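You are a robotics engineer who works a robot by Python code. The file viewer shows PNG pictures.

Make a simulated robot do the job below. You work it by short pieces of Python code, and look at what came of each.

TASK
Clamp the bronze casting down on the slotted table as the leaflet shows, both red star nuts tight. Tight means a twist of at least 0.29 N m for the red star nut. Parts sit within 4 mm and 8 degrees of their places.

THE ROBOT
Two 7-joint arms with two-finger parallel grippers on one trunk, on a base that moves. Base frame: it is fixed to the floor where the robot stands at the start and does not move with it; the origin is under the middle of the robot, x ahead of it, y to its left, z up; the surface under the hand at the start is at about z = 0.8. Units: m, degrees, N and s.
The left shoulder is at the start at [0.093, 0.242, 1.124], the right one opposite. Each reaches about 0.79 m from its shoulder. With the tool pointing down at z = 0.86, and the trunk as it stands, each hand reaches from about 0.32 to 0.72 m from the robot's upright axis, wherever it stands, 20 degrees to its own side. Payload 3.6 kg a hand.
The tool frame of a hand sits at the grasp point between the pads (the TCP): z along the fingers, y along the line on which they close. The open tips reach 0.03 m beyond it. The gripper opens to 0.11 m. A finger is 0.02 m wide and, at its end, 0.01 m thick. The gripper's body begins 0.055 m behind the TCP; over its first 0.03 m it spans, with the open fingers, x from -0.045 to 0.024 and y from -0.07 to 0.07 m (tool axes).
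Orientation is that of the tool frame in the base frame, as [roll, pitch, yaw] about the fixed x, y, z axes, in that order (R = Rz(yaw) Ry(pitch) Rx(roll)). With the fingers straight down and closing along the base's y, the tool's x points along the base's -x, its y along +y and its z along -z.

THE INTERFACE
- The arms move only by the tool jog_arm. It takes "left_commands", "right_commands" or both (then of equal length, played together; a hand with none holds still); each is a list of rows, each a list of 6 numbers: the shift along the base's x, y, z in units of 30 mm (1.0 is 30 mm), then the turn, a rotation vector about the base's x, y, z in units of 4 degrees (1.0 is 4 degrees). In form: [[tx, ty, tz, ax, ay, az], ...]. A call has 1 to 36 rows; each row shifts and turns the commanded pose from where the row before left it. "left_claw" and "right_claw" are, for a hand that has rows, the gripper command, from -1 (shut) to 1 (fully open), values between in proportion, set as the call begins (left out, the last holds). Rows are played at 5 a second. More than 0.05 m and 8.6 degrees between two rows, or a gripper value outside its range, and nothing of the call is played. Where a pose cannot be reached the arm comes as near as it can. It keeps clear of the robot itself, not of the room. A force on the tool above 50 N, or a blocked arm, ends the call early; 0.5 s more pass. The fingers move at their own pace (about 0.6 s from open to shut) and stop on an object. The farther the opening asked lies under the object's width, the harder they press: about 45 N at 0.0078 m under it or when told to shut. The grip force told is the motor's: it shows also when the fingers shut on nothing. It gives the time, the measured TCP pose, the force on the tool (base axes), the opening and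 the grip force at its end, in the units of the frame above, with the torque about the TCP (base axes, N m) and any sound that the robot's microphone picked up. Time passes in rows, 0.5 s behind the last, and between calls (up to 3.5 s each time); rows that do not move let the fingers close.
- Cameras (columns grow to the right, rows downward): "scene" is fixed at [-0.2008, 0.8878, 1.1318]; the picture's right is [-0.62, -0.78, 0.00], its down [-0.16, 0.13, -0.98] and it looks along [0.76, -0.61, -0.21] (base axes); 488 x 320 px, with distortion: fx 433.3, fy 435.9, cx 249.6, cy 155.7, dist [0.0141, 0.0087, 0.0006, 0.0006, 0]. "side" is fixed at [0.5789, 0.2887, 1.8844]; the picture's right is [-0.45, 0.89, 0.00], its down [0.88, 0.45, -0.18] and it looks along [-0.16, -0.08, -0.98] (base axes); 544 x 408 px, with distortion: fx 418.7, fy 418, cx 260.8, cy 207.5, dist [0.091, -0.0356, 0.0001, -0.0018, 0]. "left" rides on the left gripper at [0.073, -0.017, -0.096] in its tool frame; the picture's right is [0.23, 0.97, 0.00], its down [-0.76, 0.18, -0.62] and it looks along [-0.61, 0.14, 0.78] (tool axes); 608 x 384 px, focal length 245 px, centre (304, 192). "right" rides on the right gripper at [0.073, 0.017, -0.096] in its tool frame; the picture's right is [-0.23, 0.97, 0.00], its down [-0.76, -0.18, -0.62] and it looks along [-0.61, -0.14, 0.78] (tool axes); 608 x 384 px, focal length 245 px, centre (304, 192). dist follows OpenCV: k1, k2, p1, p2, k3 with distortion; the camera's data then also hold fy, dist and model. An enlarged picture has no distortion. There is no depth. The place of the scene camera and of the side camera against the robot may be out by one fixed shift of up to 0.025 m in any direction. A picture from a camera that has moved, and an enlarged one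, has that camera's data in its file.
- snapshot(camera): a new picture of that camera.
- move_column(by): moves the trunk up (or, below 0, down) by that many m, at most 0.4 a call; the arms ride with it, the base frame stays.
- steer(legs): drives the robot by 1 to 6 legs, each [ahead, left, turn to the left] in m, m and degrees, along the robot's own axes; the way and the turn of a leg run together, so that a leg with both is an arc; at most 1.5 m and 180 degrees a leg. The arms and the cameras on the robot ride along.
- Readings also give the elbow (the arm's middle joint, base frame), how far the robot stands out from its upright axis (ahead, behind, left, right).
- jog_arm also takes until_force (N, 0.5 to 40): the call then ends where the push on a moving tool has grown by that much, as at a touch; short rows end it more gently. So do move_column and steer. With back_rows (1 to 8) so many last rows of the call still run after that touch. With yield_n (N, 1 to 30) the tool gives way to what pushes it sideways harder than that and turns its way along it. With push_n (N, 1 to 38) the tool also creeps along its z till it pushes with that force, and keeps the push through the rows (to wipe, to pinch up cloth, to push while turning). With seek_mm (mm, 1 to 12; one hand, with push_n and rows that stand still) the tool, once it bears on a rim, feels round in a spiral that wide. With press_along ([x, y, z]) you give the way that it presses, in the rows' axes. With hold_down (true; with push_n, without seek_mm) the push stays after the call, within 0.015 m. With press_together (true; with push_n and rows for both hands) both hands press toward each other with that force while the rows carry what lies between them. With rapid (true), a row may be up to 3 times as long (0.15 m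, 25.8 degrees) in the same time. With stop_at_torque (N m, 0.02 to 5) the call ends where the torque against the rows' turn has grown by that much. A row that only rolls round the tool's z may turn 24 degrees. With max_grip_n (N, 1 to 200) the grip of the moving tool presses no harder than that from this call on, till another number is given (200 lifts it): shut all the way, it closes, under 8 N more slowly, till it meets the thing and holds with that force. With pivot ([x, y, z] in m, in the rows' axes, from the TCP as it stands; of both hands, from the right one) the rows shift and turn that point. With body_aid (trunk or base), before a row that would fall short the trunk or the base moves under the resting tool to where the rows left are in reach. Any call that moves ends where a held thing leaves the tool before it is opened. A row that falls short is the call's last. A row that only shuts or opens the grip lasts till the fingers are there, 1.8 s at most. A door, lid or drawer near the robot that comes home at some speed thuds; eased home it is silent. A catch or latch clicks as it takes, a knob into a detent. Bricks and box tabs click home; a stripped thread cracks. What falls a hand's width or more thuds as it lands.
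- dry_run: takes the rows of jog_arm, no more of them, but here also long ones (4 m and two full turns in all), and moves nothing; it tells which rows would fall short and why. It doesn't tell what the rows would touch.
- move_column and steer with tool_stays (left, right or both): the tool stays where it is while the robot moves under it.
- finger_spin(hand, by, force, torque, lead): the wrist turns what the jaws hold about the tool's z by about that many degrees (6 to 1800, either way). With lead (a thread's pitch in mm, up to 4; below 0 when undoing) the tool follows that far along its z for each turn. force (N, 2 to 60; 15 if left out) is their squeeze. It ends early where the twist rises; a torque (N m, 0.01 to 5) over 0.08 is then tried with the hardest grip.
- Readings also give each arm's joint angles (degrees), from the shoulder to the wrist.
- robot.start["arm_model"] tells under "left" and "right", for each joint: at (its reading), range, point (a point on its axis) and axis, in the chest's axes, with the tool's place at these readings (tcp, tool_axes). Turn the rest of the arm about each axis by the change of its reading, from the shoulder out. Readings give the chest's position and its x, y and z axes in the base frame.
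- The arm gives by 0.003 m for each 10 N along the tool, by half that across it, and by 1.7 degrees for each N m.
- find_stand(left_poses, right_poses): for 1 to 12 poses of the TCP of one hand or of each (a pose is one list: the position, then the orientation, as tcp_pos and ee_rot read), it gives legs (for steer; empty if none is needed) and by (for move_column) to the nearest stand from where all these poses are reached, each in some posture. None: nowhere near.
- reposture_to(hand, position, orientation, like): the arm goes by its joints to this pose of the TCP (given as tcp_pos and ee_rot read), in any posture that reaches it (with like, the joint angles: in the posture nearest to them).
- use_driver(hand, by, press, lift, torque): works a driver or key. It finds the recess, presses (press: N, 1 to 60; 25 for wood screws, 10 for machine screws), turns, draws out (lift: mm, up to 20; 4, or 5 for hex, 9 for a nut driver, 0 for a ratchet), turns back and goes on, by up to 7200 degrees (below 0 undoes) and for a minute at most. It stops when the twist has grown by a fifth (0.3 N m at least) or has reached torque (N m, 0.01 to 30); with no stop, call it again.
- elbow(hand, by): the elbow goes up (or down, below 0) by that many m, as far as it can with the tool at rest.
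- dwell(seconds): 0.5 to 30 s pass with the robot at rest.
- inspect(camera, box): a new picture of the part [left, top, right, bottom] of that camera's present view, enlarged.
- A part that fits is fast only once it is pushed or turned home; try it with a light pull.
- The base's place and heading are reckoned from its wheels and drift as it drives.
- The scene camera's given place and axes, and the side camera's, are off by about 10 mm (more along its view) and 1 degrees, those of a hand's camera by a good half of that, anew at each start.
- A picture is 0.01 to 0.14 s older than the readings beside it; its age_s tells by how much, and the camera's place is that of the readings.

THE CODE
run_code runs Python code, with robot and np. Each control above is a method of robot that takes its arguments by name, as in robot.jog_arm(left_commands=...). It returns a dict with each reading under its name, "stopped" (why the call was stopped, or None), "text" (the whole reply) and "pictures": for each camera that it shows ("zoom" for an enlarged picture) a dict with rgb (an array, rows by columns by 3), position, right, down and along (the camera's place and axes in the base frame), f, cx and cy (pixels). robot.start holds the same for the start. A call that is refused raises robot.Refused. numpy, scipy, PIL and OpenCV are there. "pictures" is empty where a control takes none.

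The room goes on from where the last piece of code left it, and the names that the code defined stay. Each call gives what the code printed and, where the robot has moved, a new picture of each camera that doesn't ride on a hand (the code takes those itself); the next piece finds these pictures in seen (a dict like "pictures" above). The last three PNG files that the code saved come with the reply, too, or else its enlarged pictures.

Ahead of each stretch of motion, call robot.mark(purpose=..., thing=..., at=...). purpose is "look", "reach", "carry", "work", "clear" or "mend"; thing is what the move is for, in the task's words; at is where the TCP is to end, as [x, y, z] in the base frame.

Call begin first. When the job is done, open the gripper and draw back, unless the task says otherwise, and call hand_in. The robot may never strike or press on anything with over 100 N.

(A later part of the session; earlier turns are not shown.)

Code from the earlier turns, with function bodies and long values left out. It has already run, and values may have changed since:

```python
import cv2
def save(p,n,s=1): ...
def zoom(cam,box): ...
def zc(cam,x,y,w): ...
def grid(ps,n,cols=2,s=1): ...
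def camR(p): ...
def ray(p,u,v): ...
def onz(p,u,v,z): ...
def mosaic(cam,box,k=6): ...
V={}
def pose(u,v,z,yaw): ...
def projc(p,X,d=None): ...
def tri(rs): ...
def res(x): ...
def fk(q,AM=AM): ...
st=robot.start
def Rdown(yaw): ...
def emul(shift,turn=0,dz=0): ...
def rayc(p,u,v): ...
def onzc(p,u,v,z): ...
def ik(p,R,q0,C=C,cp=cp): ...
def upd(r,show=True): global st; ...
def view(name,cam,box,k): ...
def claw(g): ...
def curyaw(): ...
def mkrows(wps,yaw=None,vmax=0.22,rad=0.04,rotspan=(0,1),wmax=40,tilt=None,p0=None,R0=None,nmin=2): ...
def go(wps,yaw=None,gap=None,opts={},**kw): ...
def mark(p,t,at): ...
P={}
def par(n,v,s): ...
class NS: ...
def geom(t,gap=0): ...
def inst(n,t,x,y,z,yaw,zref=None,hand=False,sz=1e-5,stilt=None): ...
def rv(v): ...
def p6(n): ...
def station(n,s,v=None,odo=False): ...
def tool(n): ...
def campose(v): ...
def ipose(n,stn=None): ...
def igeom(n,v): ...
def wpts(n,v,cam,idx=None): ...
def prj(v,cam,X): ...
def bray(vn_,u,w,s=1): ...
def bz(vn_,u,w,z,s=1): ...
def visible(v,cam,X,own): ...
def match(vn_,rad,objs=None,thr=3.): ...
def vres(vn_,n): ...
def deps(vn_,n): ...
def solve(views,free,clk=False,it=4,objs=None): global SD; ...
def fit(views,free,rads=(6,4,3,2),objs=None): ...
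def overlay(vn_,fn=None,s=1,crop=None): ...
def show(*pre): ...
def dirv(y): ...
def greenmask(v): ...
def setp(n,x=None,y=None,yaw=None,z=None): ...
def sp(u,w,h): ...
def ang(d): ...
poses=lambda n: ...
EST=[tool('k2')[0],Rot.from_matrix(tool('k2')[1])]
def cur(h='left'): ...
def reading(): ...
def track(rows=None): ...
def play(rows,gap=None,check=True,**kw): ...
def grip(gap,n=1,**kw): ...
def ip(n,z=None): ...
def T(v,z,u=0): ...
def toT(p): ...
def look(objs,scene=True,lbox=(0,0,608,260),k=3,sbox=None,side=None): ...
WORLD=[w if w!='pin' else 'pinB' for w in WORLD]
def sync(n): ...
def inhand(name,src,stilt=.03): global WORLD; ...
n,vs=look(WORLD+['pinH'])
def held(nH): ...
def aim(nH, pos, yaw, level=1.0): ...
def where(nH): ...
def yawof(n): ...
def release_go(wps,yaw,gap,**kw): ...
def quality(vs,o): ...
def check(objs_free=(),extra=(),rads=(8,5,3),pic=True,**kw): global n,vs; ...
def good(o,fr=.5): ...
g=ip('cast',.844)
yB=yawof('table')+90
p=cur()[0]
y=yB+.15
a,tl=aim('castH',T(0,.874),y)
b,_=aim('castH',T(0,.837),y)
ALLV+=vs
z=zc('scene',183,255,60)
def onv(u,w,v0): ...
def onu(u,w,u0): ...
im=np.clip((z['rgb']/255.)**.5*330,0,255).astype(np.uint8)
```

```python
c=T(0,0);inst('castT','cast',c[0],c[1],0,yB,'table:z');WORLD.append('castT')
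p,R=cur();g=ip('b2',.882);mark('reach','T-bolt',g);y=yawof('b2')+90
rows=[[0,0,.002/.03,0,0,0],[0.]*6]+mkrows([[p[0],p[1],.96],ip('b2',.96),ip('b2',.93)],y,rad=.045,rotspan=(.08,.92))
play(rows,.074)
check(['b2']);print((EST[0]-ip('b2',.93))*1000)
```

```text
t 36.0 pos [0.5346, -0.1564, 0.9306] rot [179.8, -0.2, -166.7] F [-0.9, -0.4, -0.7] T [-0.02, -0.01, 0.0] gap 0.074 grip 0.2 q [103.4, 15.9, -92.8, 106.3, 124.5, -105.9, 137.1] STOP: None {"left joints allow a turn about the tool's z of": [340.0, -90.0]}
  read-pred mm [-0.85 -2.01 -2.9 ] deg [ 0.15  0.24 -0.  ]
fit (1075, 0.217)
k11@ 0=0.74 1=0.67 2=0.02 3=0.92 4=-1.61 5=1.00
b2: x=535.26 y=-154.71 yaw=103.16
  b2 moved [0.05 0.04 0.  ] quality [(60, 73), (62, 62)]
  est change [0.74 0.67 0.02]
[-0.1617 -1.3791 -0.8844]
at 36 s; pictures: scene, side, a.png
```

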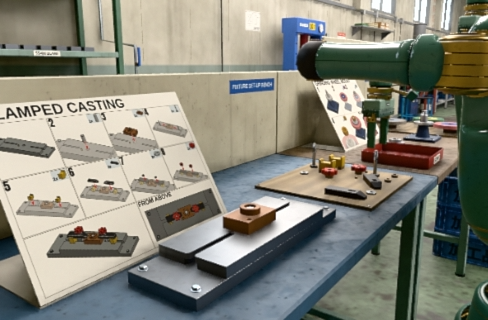

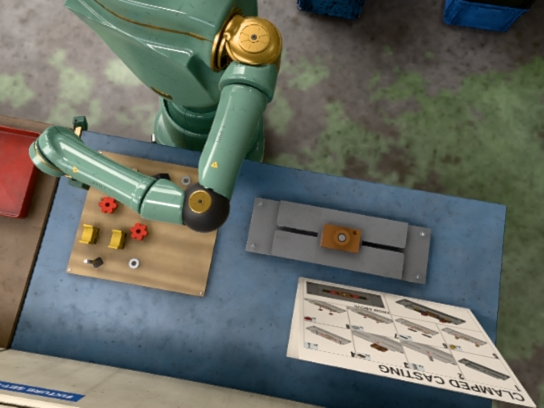

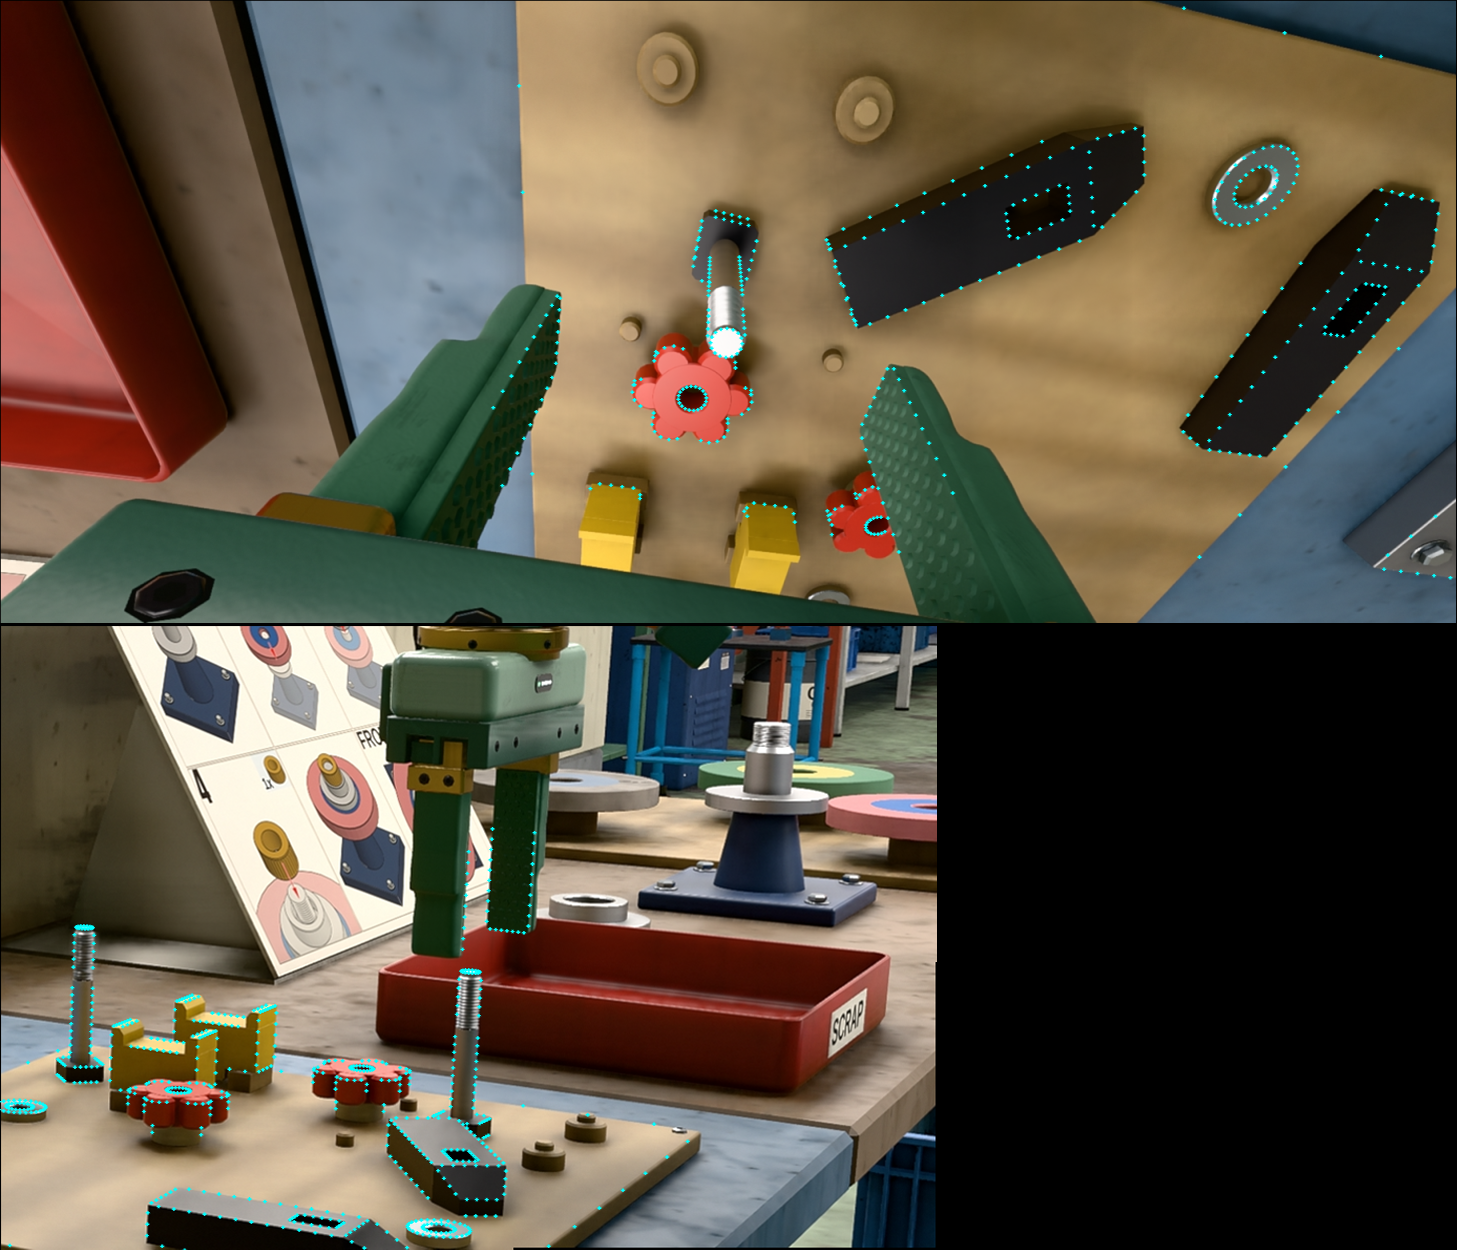

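```python
ALLV+=vs
def pick(o,g,y,gap,wmin,wmax,force,over=.03):
    go([g+[0,0,over],g],y,gap=gap,vmax=.1,rad=.005)
    check([o]);good(o);e=(EST[0]-g)*1000;print('grasp err',e);assert np.linalg.norm(e)<2.5
    grip(0,2,max_grip_n=force)
    assert wmin<st['left_finger_gap']<wmax
    inhand(o+'H',o)
pick('b2',ip('b2',.882),y,.034,.006,.011,30)
p=cur()[0];e=aim('b2H',T(.186,.825),yB)[0];mark('carry','T-bolt',aim('b2H',T(.066,.82),yB)[0])
go([[p[0],p[1],.975],T(.186,.975),e],yB,rad=.05,rotspan=(.08,.85),vmax=.24)
check(['b2H'],['b2H']);where('b2H')
```

```text
t 37.3 pos [0.5354, -0.1546, 0.882] rot [179.7, -0.3, -166.6] F [-0.6, 0.1, 0.2] T [-0.02, -0.03, 0.01] gap 0.034 grip 0.1 q [96.5, 16.3, -94.2, 105.7, 116.5, -103.9, 135.7] STOP: None {"left joints allow a turn about the tool's z of": [330.0, -40.0]}
  read-pred mm [-0.28  0.95 -0.4 ] deg [0.21 0.37 0.07]
fit (978, 0.248)
k12@ 0=0.28 1=0.20 2=1.22 3=-0.69 4=-1.48 5=0.30
b2: x=535.30 y=-154.72 yaw=103.08
  b2 moved [ 0.04 -0.01  0.  ] quality [(58, 72), (40, 42)]
  est change [0.14 0.68 1.02]
grasp err [0.0018 1.1533 0.8225]
t 38.9 pos [0.5357, -0.1547, 0.8823] rot [-180.0, -0.2, -166.5] F [0.5, -0.3, 0.6] T [-0.03, -0.04, -0.03] gap 0.0087 grip 28.0 q [96.4, 16.4, -94.1, 105.9, 116.2, -103.7, 135.6] STOP: None {'left_mean force': [0.26, 0.11, 0.13], 'right_mean force': [-0.08, 0.18, 0.15], "left joints allow a turn about the tool's z of": [330.0, -40.0]}
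  read-pred mm [ 0.51 -0.61 -1.1 ] deg [-0.26 -0.12  0.07]
b2H: x=0.18 y=0.00 z=-72.58 yaw=-90.37 rx=0.00 ry=0.00
t 43.6 pos [0.3433, 0.5873, 0.898] rot [180.0, 0.4, 106.6] F [-0.3, -0.3, -0.1] T [0.01, 0.01, -0.02] gap 0.0087 grip 28.1 q [119.3, 106.5, -106.4, 65.4, 119.9, -107.5, -79.6] STOP: None {"left joints allow a turn about the tool's z of": [100.0, -260.0]}
  read-pred mm [-2.22  0.32 -0.15] deg [-0.35 -0.1  -0.1 ]
fit (329, 0.195)
k13@ 0=0.83 1=0.20 2=1.06 3=-0.54 4=-0.19 5=0.03
b2H: x=0.06 y=-0.17 z=-71.82 yaw=-90.40 rx=-0.09 ry=0.09
  b2H moved [1.04 0.1  1.82] quality [(33, 44), (46, 48)]
  est change [0.83 0.2  1.06]
b2H in table frame mm [ -1.02 186.28 -13.23] yaw -0.5 lean [-0.09  0.49]
at 44 s; pictures: scene, side, a.png
```

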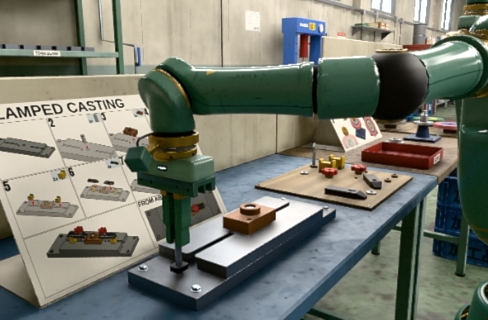

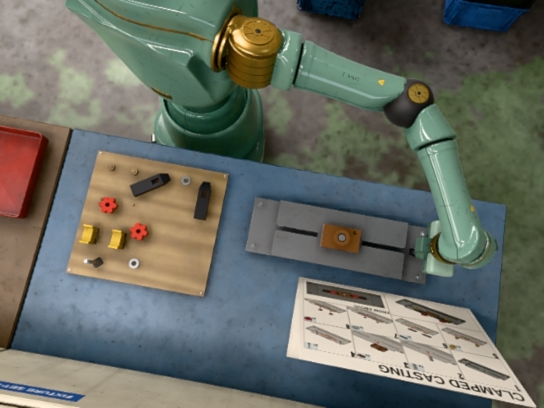

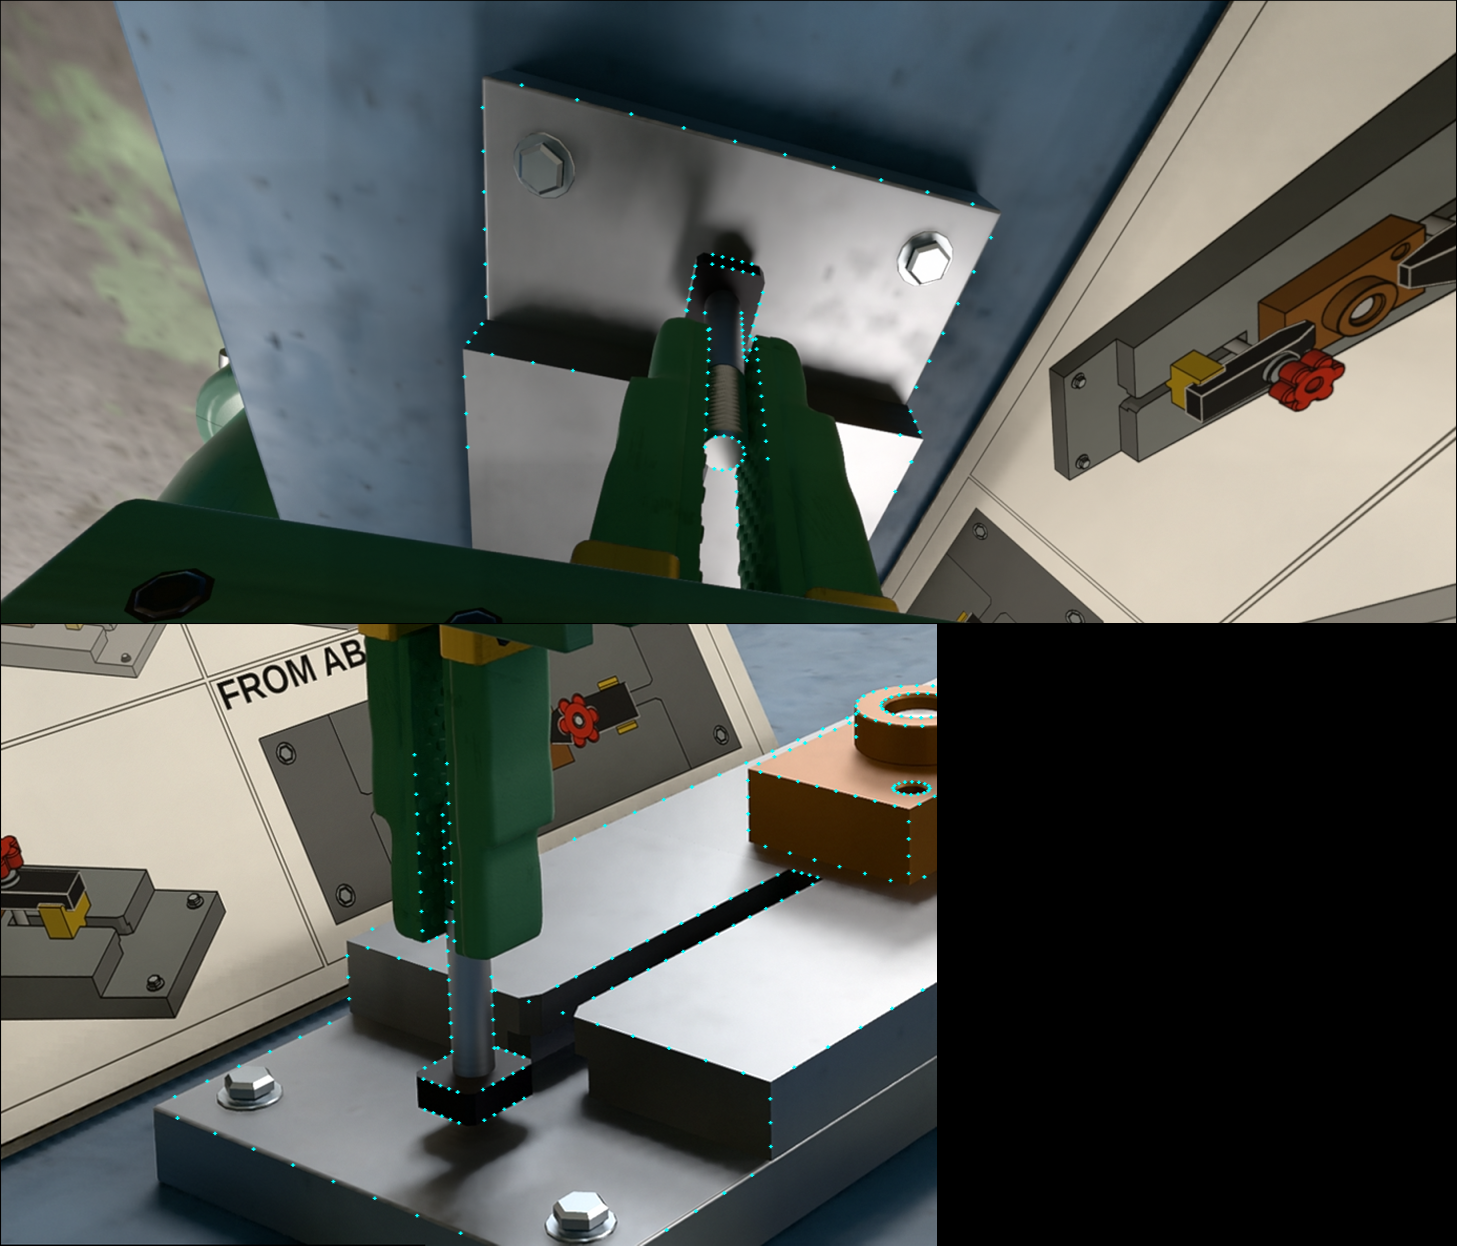

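```python
ALLV+=vs
zt=P['table:z']
y=yB+.3
a,tl=aim('b2H',T(.184,zt-.0194),y);b,_=aim('b2H',T(.066,zt-.0194),y)
mark('work','T-bolt',b)
r=go([a,b],y,tilt=tl,vmax=.025,rad=.003,rotspan=(0,.08),opts=dict(until_force=7));where('b2H')
check(['b2H'],['b2H']);where('b2H')
```

```text
t 49.3 pos [0.3771, 0.4718, 0.8917] rot [180.0, -0.6, 106.6] F [-0.9, 1.2, 1.2] T [-0.01, 0.02, -0.01] gap 0.0087 grip 28.0 q [115.1, 113.0, -105.3, 98.0, 117.7, -106.4, -53.9] STOP: None {"left joints allow a turn about the tool's z of": [140.0, -230.0]}
  read-pred mm [-0.86 -0.21 -0.72] deg [ 0.48  0.03 -0.4 ]
b2H in table frame mm [ -0.3   66.61 -19.76] yaw -0.5 lean [-0.11 -0.47]
fit (335, 0.221)
k14@ 0=0.45 1=0.03 2=0.12 3=-0.26 4=-0.08 5=-0.06
b2H: x=0.09 y=-0.18 z=-71.79 yaw=-90.37 rx=-0.12 ry=0.06
  b2H moved [0.46 0.04 0.16] quality [(13, 17), (19, 22)]
  est change [ 0.01 -0.08 -0.24]
b2H in table frame mm [ -0.3   66.54 -19.96] yaw -0.47 lean [-0.14 -0.49]
at 49 s; pictures: scene, side, a.png
```

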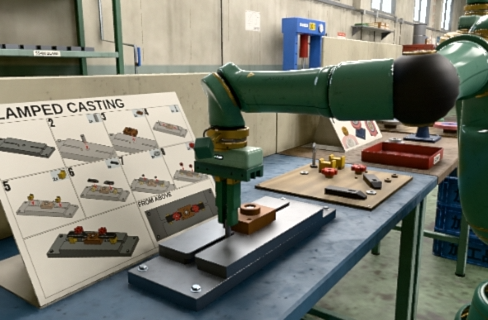

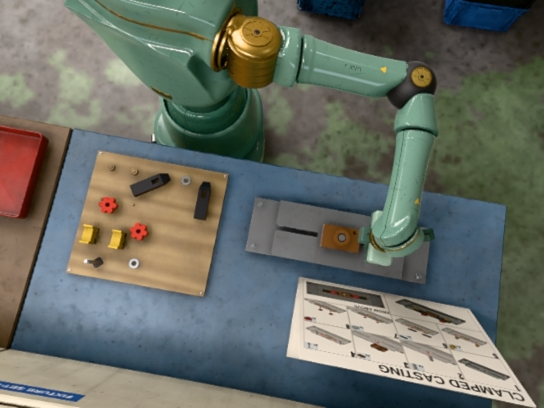

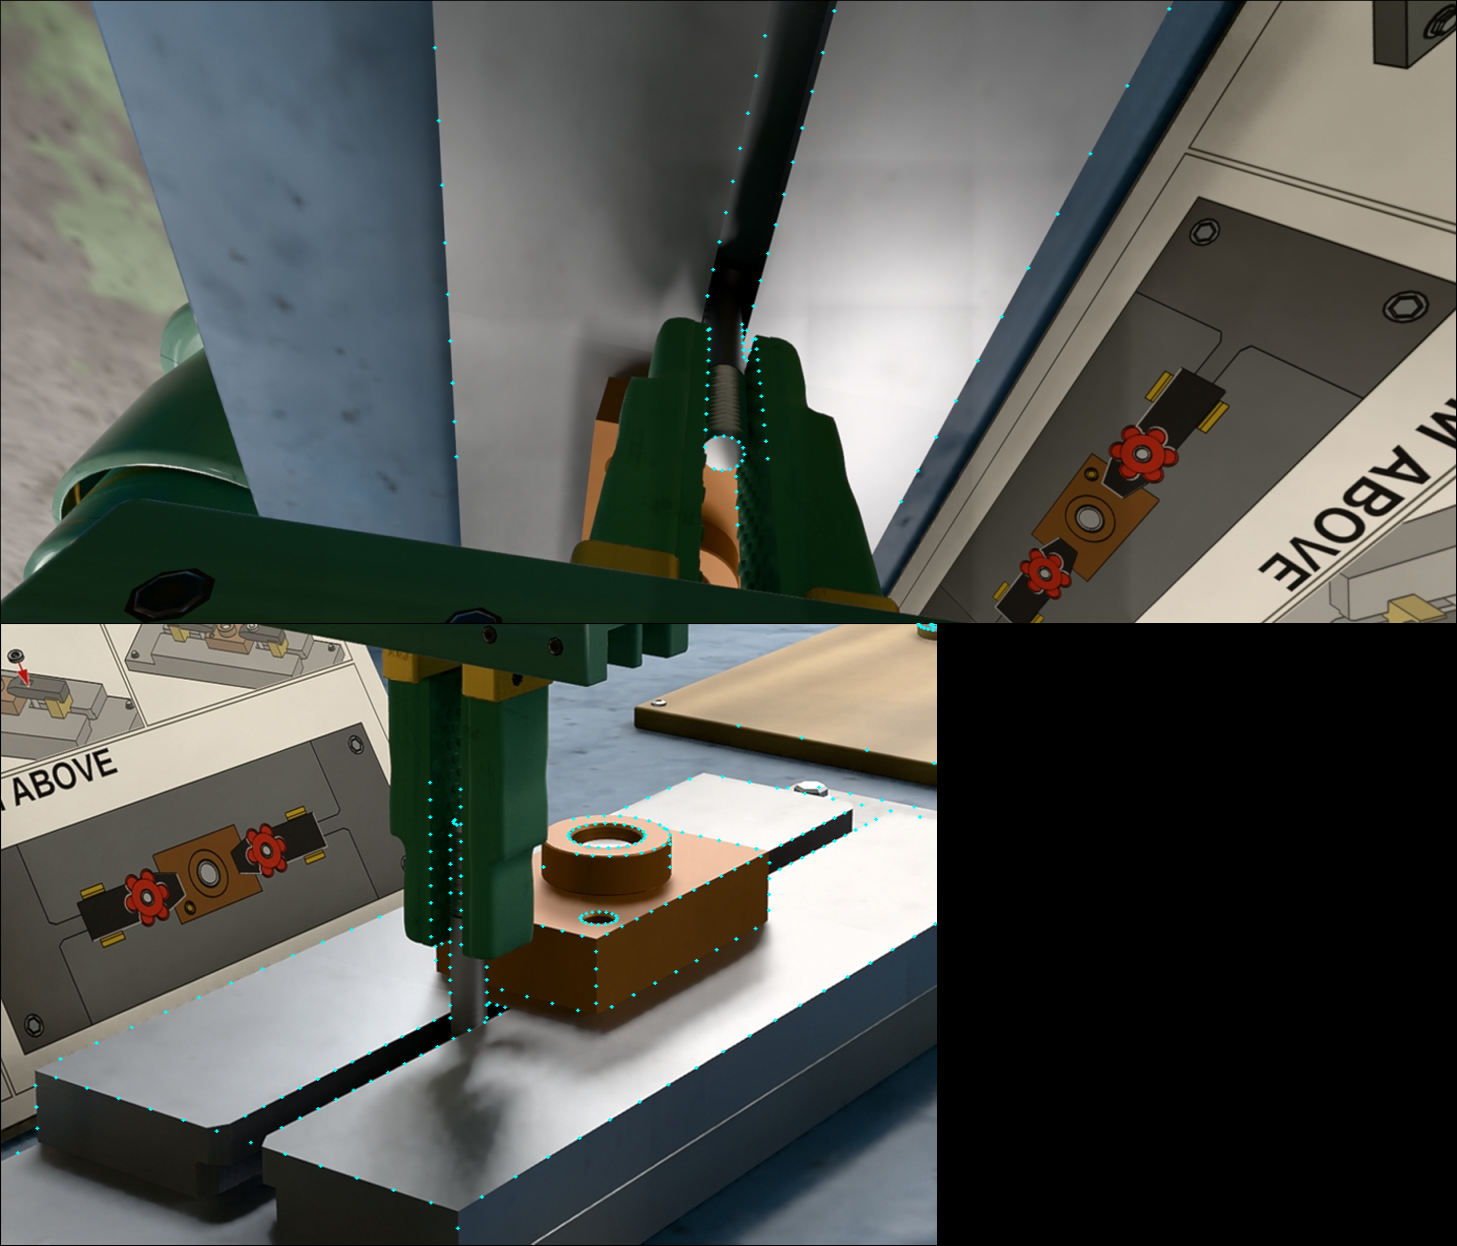

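```python
ALLV+=vs
c=T(.0665,0);inst('bL','bolt',c[0],c[1],-.02,yawof('table'),'table:z');WORLD.append('bL')
p,R=cur();g=ip('b1',.882);mark('reach','T-bolt',g);y=yawof('b1')+90
release_go([[p[0],p[1],.975],ip('b1',.96),ip('b1',.93)],y,.04,rad=.04,rotspan=(.1,.92),vmax=.24)
check(['b1']);good('b1')
pick('b1',ip('b1',.882),y,None,.006,.011,30)
p=cur()[0];e=aim('b1H',T(-.186,.825),yB)[0];mark('carry','T-bolt',aim('b1H',T(-.066,.82),yB)[0])
go([[p[0],p[1],.975],T(-.186,.95),e],yB,rad=[.04,.04],rotspan=(.12,.85),vmax=.22)
check(['b1H'],['b1H']);where('b1H')
```

```text
t 54.0 pos [0.7198, -0.1008, 0.9279] rot [-180.0, 0.2, 148.9] F [0.2, -0.2, -0.2] T [0.0, -0.02, 0.01] gap 0.0398 grip 0.1 q [101.2, 10.5, -90.5, 60.5, 124.4, -108.0, 53.3] STOP: None {"left joints allow a turn about the tool's z of": [240.0, -140.0]}
  read-pred mm [-0.42 -1.5  -2.5 ] deg [-0.15 -0.2   0.09]
fit (727, 0.266)
k15@ 0=0.09 1=0.42 2=0.51 3=0.43 4=-0.05 5=0.14
b1: x=720.56 y=-98.62 yaw=58.91
  b1 moved [-0.07  0.02  0.  ] quality [(65, 72), (72, 73)]
  est change [0.09 0.42 0.51]
t 55.3 pos [0.7197, -0.0979, 0.8816] rot [-180.0, 0.2, 148.9] F [0.0, -0.6, 0.0] T [-0.01, -0.01, 0.03] gap 0.0398 grip 0.1 q [96.3, 10.3, -90.9, 59.5, 118.5, -103.1, 50.4] STOP: None {"left joints allow a turn about the tool's z of": [230.0, -140.0]}
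  read-pred mm [-0.39  0.7  -0.28] deg [-0.15 -0.14  0.13]
fit (873, 0.267)
k16@ 0=0.58 1=-0.03 2=0.61 3=-0.37 4=-0.47 5=-0.58
b1: x=720.51 y=-98.61 yaw=58.73
  b1 moved [-0.04  0.01  0.  ] quality [(63, 72), (70, 73)]
  est change [0.38 0.32 0.47]
grasp err [0.1864 0.6727 0.3285]
t 57.1 pos [0.7202, -0.0983, 0.882] rot [-179.8, -0.3, 148.9] F [-1.1, -0.6, 1.5] T [0.02, 0.08, 0.02] gap 0.0089 grip 28.6 q [96.4, 9.6, -90.9, 58.2, 119.2, -103.9, 50.1] STOP: None {'left_mean force': [0.15, 0.03, 0.34], 'right_mean force': [-0.01, -0.12, 0.12], "left joints allow a turn about the tool's z of": [230.0, -140.0]}
  read-pred mm [-0.09 -0.31 -0.36] deg [ 0.24  0.45 -0.01]
b1H: x=-0.45 y=0.00 z=-72.45 yaw=-90.14 rx=0.00 ry=0.00
t 60.5 pos [0.4511, 0.2314, 0.8989] rot [-179.6, 0.3, 106.6] F [-0.2, -0.1, -1.0] T [-0.01, -0.01, -0.01] gap 0.0089 grip 29.1 q [89.0, 93.3, -85.5, 131.3, 116.4, -100.3, -4.3] STOP: None {"left joints allow a turn about the tool's z of": [160.0, -170.0]}
  read-pred mm [-0.6   0.05  1.1 ] deg [-0.37  0.2  -0.09]
fit (778, 0.211)
k17@ 0=1.31 1=-0.05 2=1.21 3=-0.32 4=-0.46 5=-0.32
b1H: x=-0.38 y=-0.12 z=-72.71 yaw=-90.06 rx=-0.04 ry=0.31
  b1H moved [1.43 0.03 0.95] quality [(41, 49), (41, 47)]
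  est change [ 1.01 -0.02  1.76]
b1H in table frame mm [   0.44 -186.54  -12.85] yaw -0.16 lean [0.24 0.63]
at 61 s; pictures: scene, side, a.png
```

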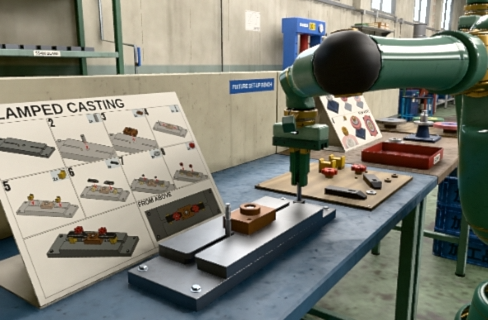

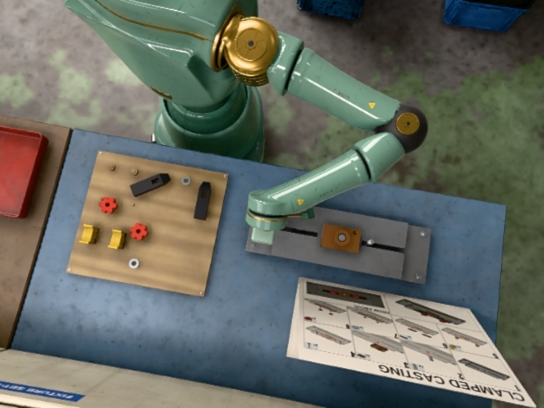

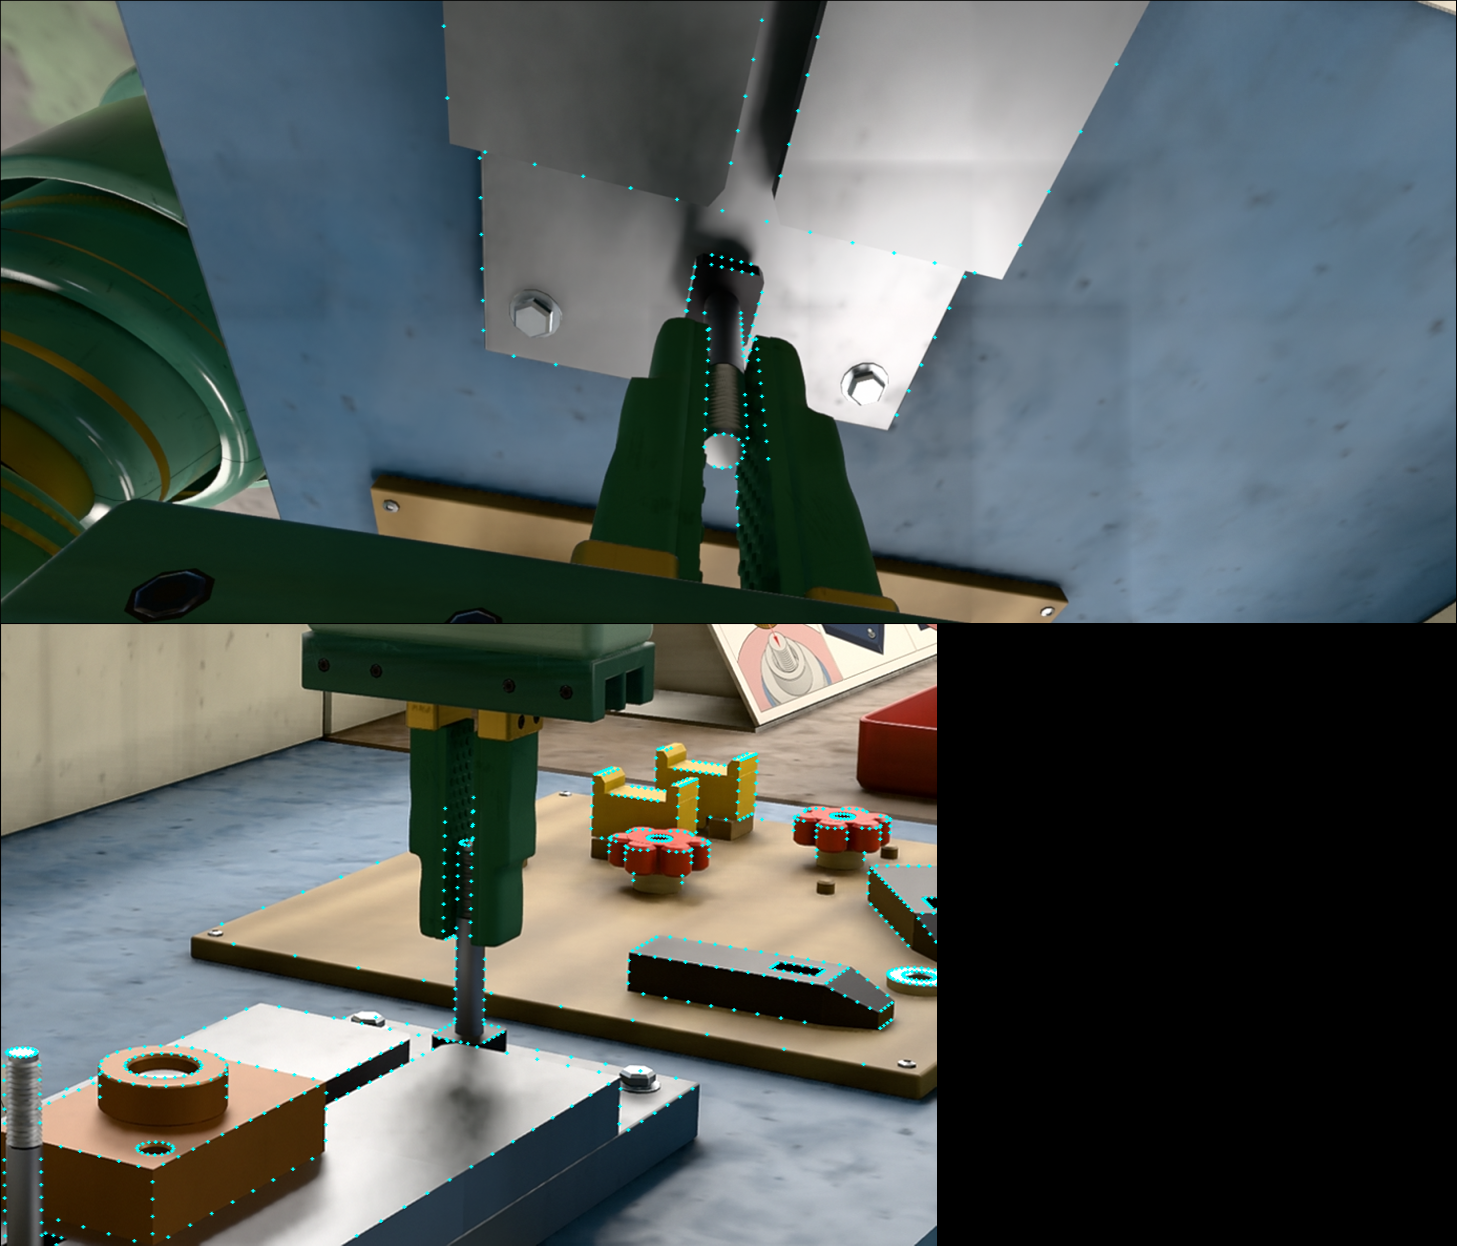

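```python
ALLV+=vs
def curtilt(): return np.cross([0,0,-1],EST[1].as_matrix()[:,2])
def aim2(nH,pos,yaw,k=.6):
    l,Rl=held(nH);_,tl=aim(nH,pos,yaw);tl=k*tl+(1-k)*curtilt();return np.array(pos)-rv(tl)@Rdown(yaw)@l,tl
y=yB+.05
a,tl=aim2('b1H',T(-.184,zt-.0193),y);b,_=aim2('b1H',T(-.066,zt-.0193),y)
mark('work','T-bolt',b)
r=go([a,b],y,tilt=tl,vmax=.025,rad=.003,rotspan=(0,.08),opts=dict(until_force=7));where('b1H')
check(['b1H','bL'],['b1H']);where('b1H');print(toT(ip('bL')))
```

```text
t 66.2 pos [0.418, 0.3458, 0.8927] rot [179.9, 0.0, 106.7] F [1.5, -1.5, 1.4] T [-0.11, -0.1, 0.02] gap 0.0089 grip 29.2 q [93.2, 107.5, -91.8, 119.9, 116.1, -95.7, -32.0] STOP: None {"left joints allow a turn about the tool's z of": [140.0, -210.0]}
  read-pred mm [ 0.34  0.09 -0.9 ] deg [ 0.02 -0.24 -0.04]
b1H in table frame mm [  0.32 -66.04 -19.75] yaw -0.03 lean [-0.02  0.28]
fit (627, 0.264)
k18@ 0=-0.12 1=0.16 2=0.21 3=0.11 4=-1.76 5=0.56
b1H: x=-0.24 y=0.06 z=-72.52 yaw=-90.14 rx=0.07 ry=0.31
bL: x=379.22 y=472.31 yaw=16.68
  b1H moved [-0.2   0.25  0.4 ] quality [(19, 22), (15, 15)]
  bL moved [ 0.16 -0.66  0.  ] quality [(0, 0), (40, 42)]
  est change [ 0.05  0.2  -0.24]
b1H in table frame mm [  0.53 -65.78 -19.8 ] yaw -0.1 lean [-0.13  0.33]
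[ -0.0405  65.8217 -20.    ]
at 66 s; pictures: scene, side, a.png
```

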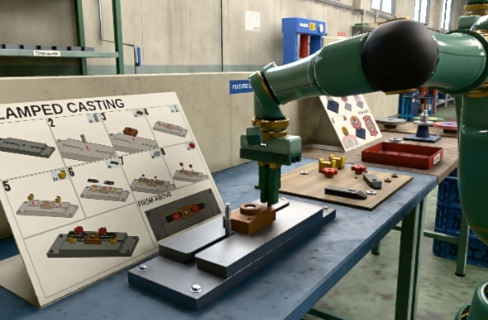

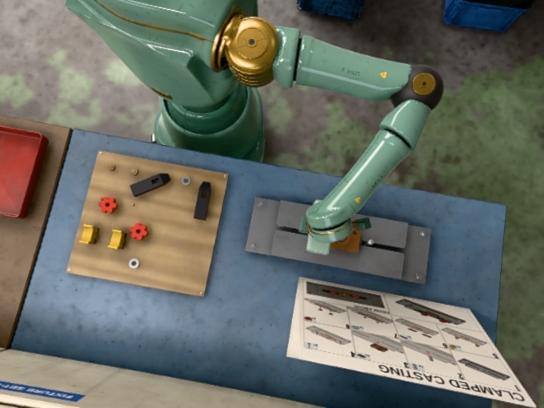

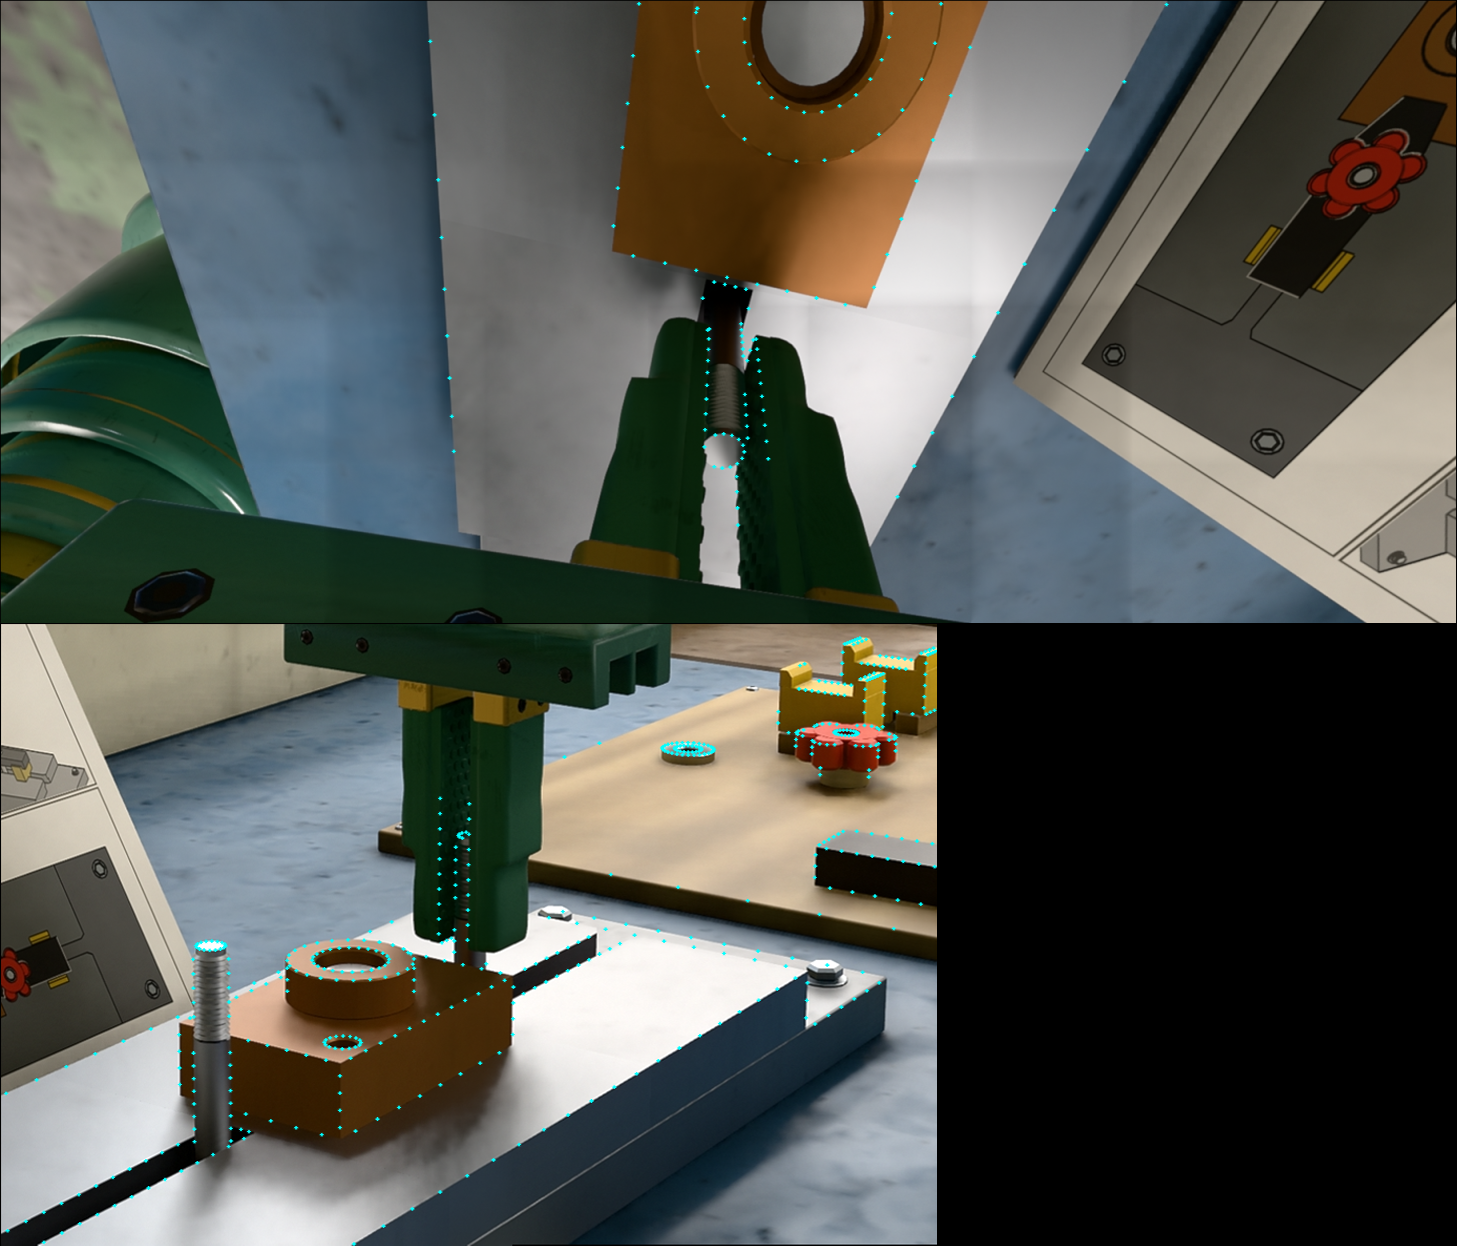

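```python
ALLV+=vs
c=T(-.0659,0);inst('bR','bolt',c[0],c[1],-.02,yawof('table'),'table:z');WORLD.append('bR')
def fetch_block(o,v):
    p,R=cur();g=ip(o,.856);mark('reach','yellow block',g);y=yawof(o)+90
    release_go([[p[0],p[1],.965],ip(o,.95),ip(o,.895)],y,.064,rad=.035,rotspan=(.1,.92),vmax=.24)
    check([o]);good(o)
    pick(o,ip(o,.856),y,None,.040,.046,25,over=.025)
    p=cur()[0];e=aim(o+'H',T(v,zt+.008),yB)[0];mark('carry','yellow block',aim(o+'H',T(v,zt-.01),yB)[0])
    h=.97 if v>0 else .94
    go([[p[0],p[1],h-.02],T(v,h),e],yB,rad=[.05,.03],rotspan=(.12,.85),vmax=.23)
    check([o+'H'],[o+'H']);where(o+'H')
fetch_block('y2',.112)
```

```text
t 70.5 pos [0.6495, -0.0785, 0.8943] rot [179.9, -0.1, 107.0] F [0.6, -0.1, 0.2] T [0.02, 0.04, 0.02] gap 0.0642 grip 0.1 q [90.5, 22.1, -81.5, 86.7, 117.4, -114.9, 28.5] STOP: None {"left joints allow a turn about the tool's z of": [220.0, -180.0]}
  read-pred mm [ 0.2   0.52 -0.88] deg [ 0.18 -0.07  0.41]
fit (864, 0.23)
k19@ 0=-0.66 1=-0.62 2=0.47 3=-0.86 4=1.36 5=-0.32
y2: x=649.00 y=-79.06 yaw=16.57
  y2 moved [-0.08 -0.03  0.  ] quality [(48, 54), (45, 50)]
  est change [-0.56 -0.36  0.03]
t 71.6 pos [0.6495, -0.08, 0.8557] rot [-179.8, -0.2, 106.6] F [-0.2, -0.7, -0.2] T [0.02, -0.04, -0.02] gap 0.0642 grip 0.1 q [85.8, 21.5, -81.6, 84.9, 111.3, -111.3, 24.8] STOP: None {"left joints allow a turn about the tool's z of": [210.0, -180.0]}
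  read-pred mm [ 0.09 -0.39 -0.42] deg [ 0.14  0.15 -0.07]
fit (883, 0.259)
k20@ 0=-0.10 1=0.49 2=-0.23 3=-0.24 4=-0.53 5=-0.41
y2: x=648.98 y=-79.08 yaw=16.75
  y2 moved [-0.01 -0.02  0.  ] quality [(50, 54), (46, 50)]
  est change [-0.06  0.29 -0.44]
grasp err [-0.0115  0.1006 -0.6528]
t 73.2 pos [0.6499, -0.0799, 0.8555] rot [-179.7, -0.3, 106.6] F [0.4, 0.1, 0.6] T [-0.03, 0.01, 0.01] gap 0.0438 grip 22.4 q [85.8, 21.4, -81.6, 84.7, 111.4, -111.4, 24.8] STOP: None {'left_mean force': [-0.26, -0.03, 0.16], 'right_mean force': [-0.09, 0.14, 0.18], "left joints allow a turn about the tool's z of": [210.0, -180.0]}
  read-pred mm [ 0.41 -0.38  0.01] deg [0.07 0.14 0.03]
y2H: x=-0.04 y=0.00 z=-45.66 yaw=-89.82 rx=0.00 ry=0.00
t 77.6 pos [0.366, 0.5183, 0.8918] rot [-180.0, 0.1, 106.5] F [0.0, -0.1, -1.7] T [0.01, 0.0, 0.03] gap 0.0438 grip 22.8 q [97.6, 110.2, -95.6, 86.5, 121.4, -96.7, -68.1] STOP: None {"left joints allow a turn about the tool's z of": [110.0, -250.0]}
  read-pred mm [ 0.03  1.29 -1.9 ] deg [-0.09 -0.02 -0.2 ]
fit (430, 0.208)
k21@ 0=0.00 1=0.60 2=1.13 3=0.43 4=0.39 5=0.11
y2H: x=-0.03 y=-0.01 z=-45.51 yaw=-90.14 rx=-0.06 ry=-0.06
  y2H moved [-0.    0.63  1.28] quality [(46, 54), (41, 42)]
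  est change [0.   0.6  1.13]
y2H in table frame mm [  0.57 113.76   7.38] yaw -0.34 lean [-0.04  0.  ]
at 78 s; pictures: scene, side, a.png
```

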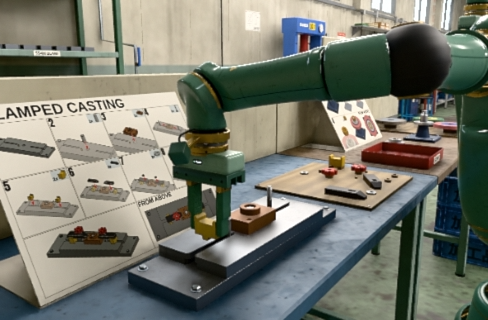

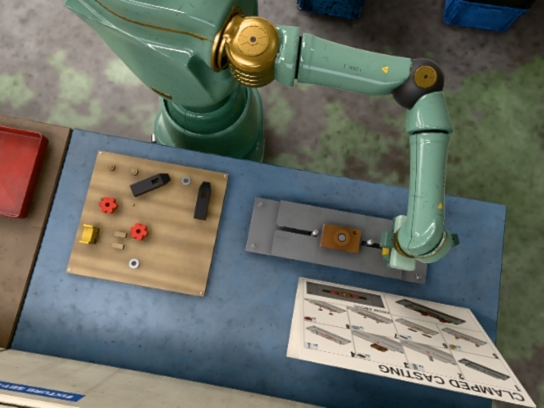

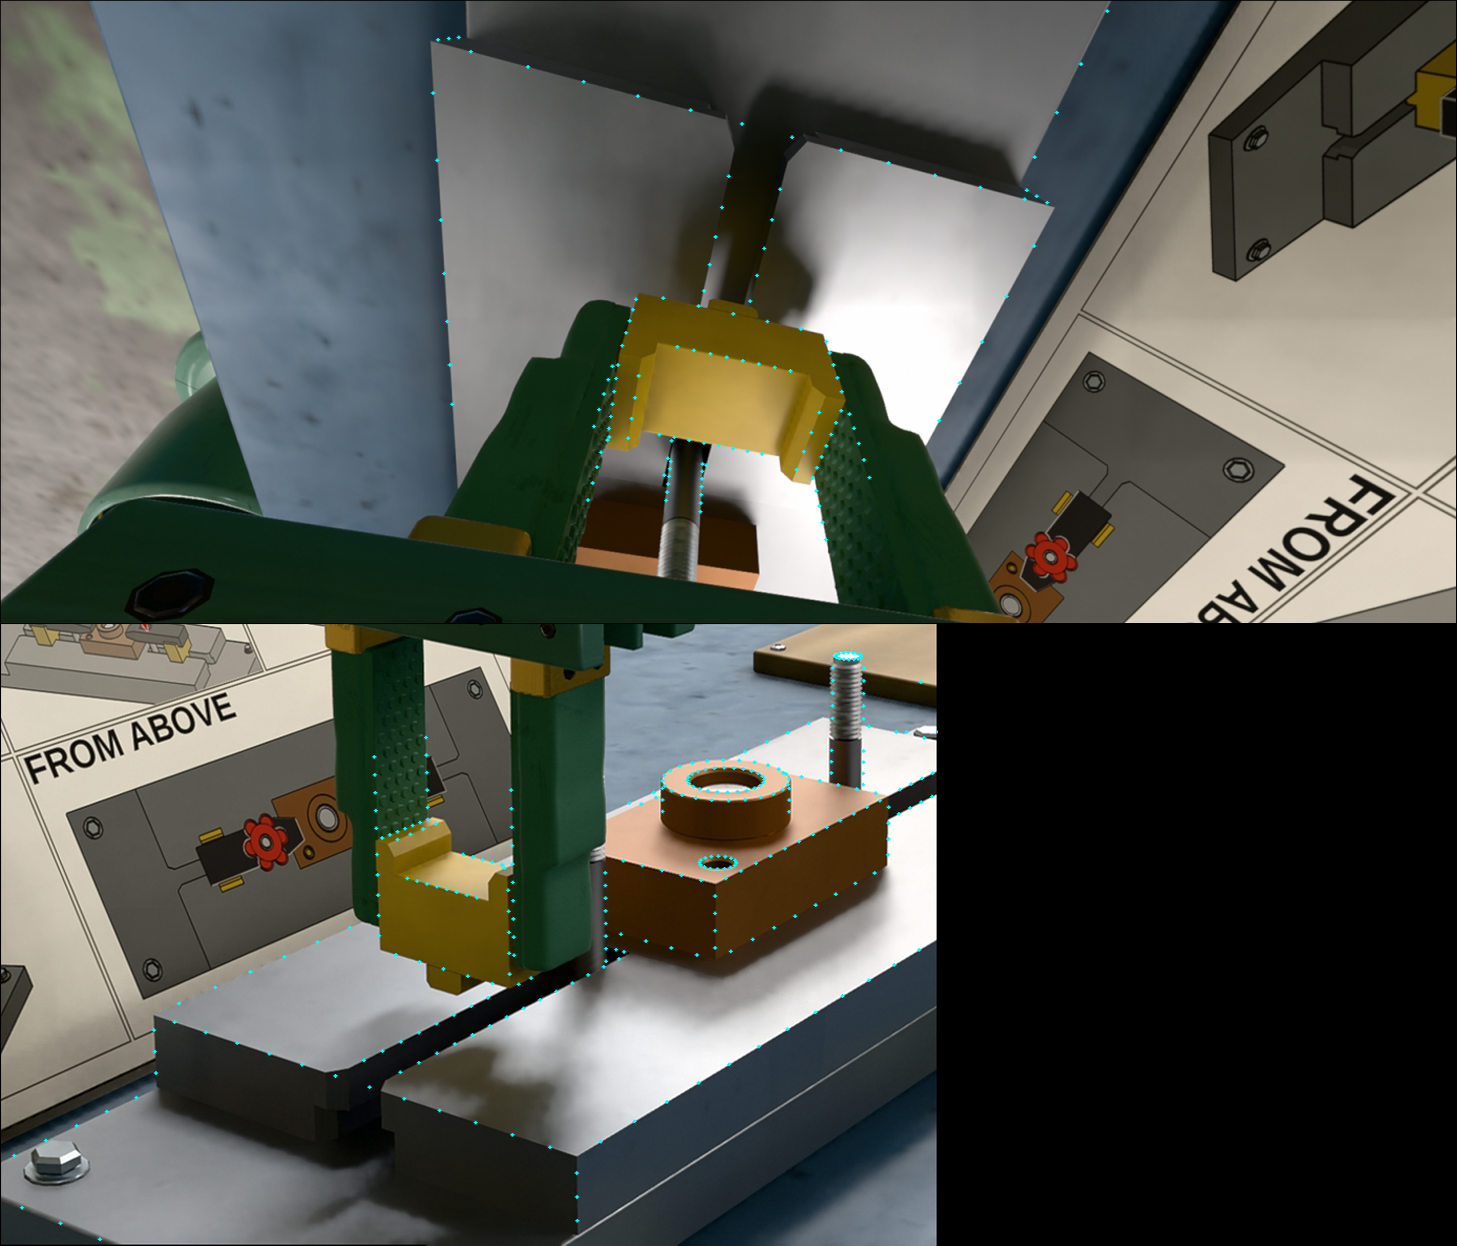

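```python
def setdown(nH,pos,objyaw,h1,over=.002,f=5,k=.6):
    # objyaw: wanted yaw of the part in the base frame
    l,Rl=held(nH);d=(objyaw-ang((EST[1].as_matrix()@Rl)[:,0])+180)%360-180 if objyaw is not None else 0
    assert abs(d)<10,d
    y=EST[1].as_euler('xyz',degrees=True)[2]%360+d*.8
    a,tl=aim2(nH,pos+[0,0,h1],y,k);b,_=aim2(nH,pos-[0,0,over],y,k)
    L1=np.linalg.norm(a-EST[0]);fr=L1/(L1+h1+over)
    r=go([a,b],y,tilt=tl,vmax=.025,rad=.002,rotspan=(0,fr),opts=dict(until_force=f));where(nH);return r
ty=yawof('table')
setdown('y2H',T(.112,zt-.01),ty,.011)
check(['y2H'],['y2H']);where('y2H')
```

```text
t 79.8 pos [0.3664, 0.5134, 0.8761] rot [-179.9, -0.1, 107.1] F [-0.3, -0.9, -1.5] T [-0.01, -0.01, -0.02] gap 0.0438 grip 21.8 q [97.1, 109.8, -98.4, 86.8, 119.9, -92.5, -68.9] STOP: stopped in row 6 (left hand): the force on the tool changed by as much as was asked; the commanded pose now lies on the row's line, as far along as the tool got {"left joints allow a turn about the tool's z of": [110.0, -250.0], 'stopped in row 6 (left hand)': "the force on the tool changed by as much as was asked; the commanded pose now lies on the row's line, as far along as the tool got"}
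y2H in table frame mm [ -0.61 109.46 -10.02] yaw 0.23 lean [ 0.01 -0.14]
fit (365, 0.271)
k22@ 0=0.40 1=1.57 2=0.18 3=0.48 4=-0.21 5=-1.38
y2H: x=0.02 y=-0.00 z=-45.55 yaw=-90.15 rx=0.01 ry=-0.17
  y2H moved [0.39 1.64 0.14] quality [(51, 54), (39, 42)]
  est change [0.4  1.57 0.18]
y2H in table frame mm [  0.24 110.91  -9.88] yaw 0.15 lean [ 0.06 -0.27]
at 80 s; pictures: scene, side, a.png
```

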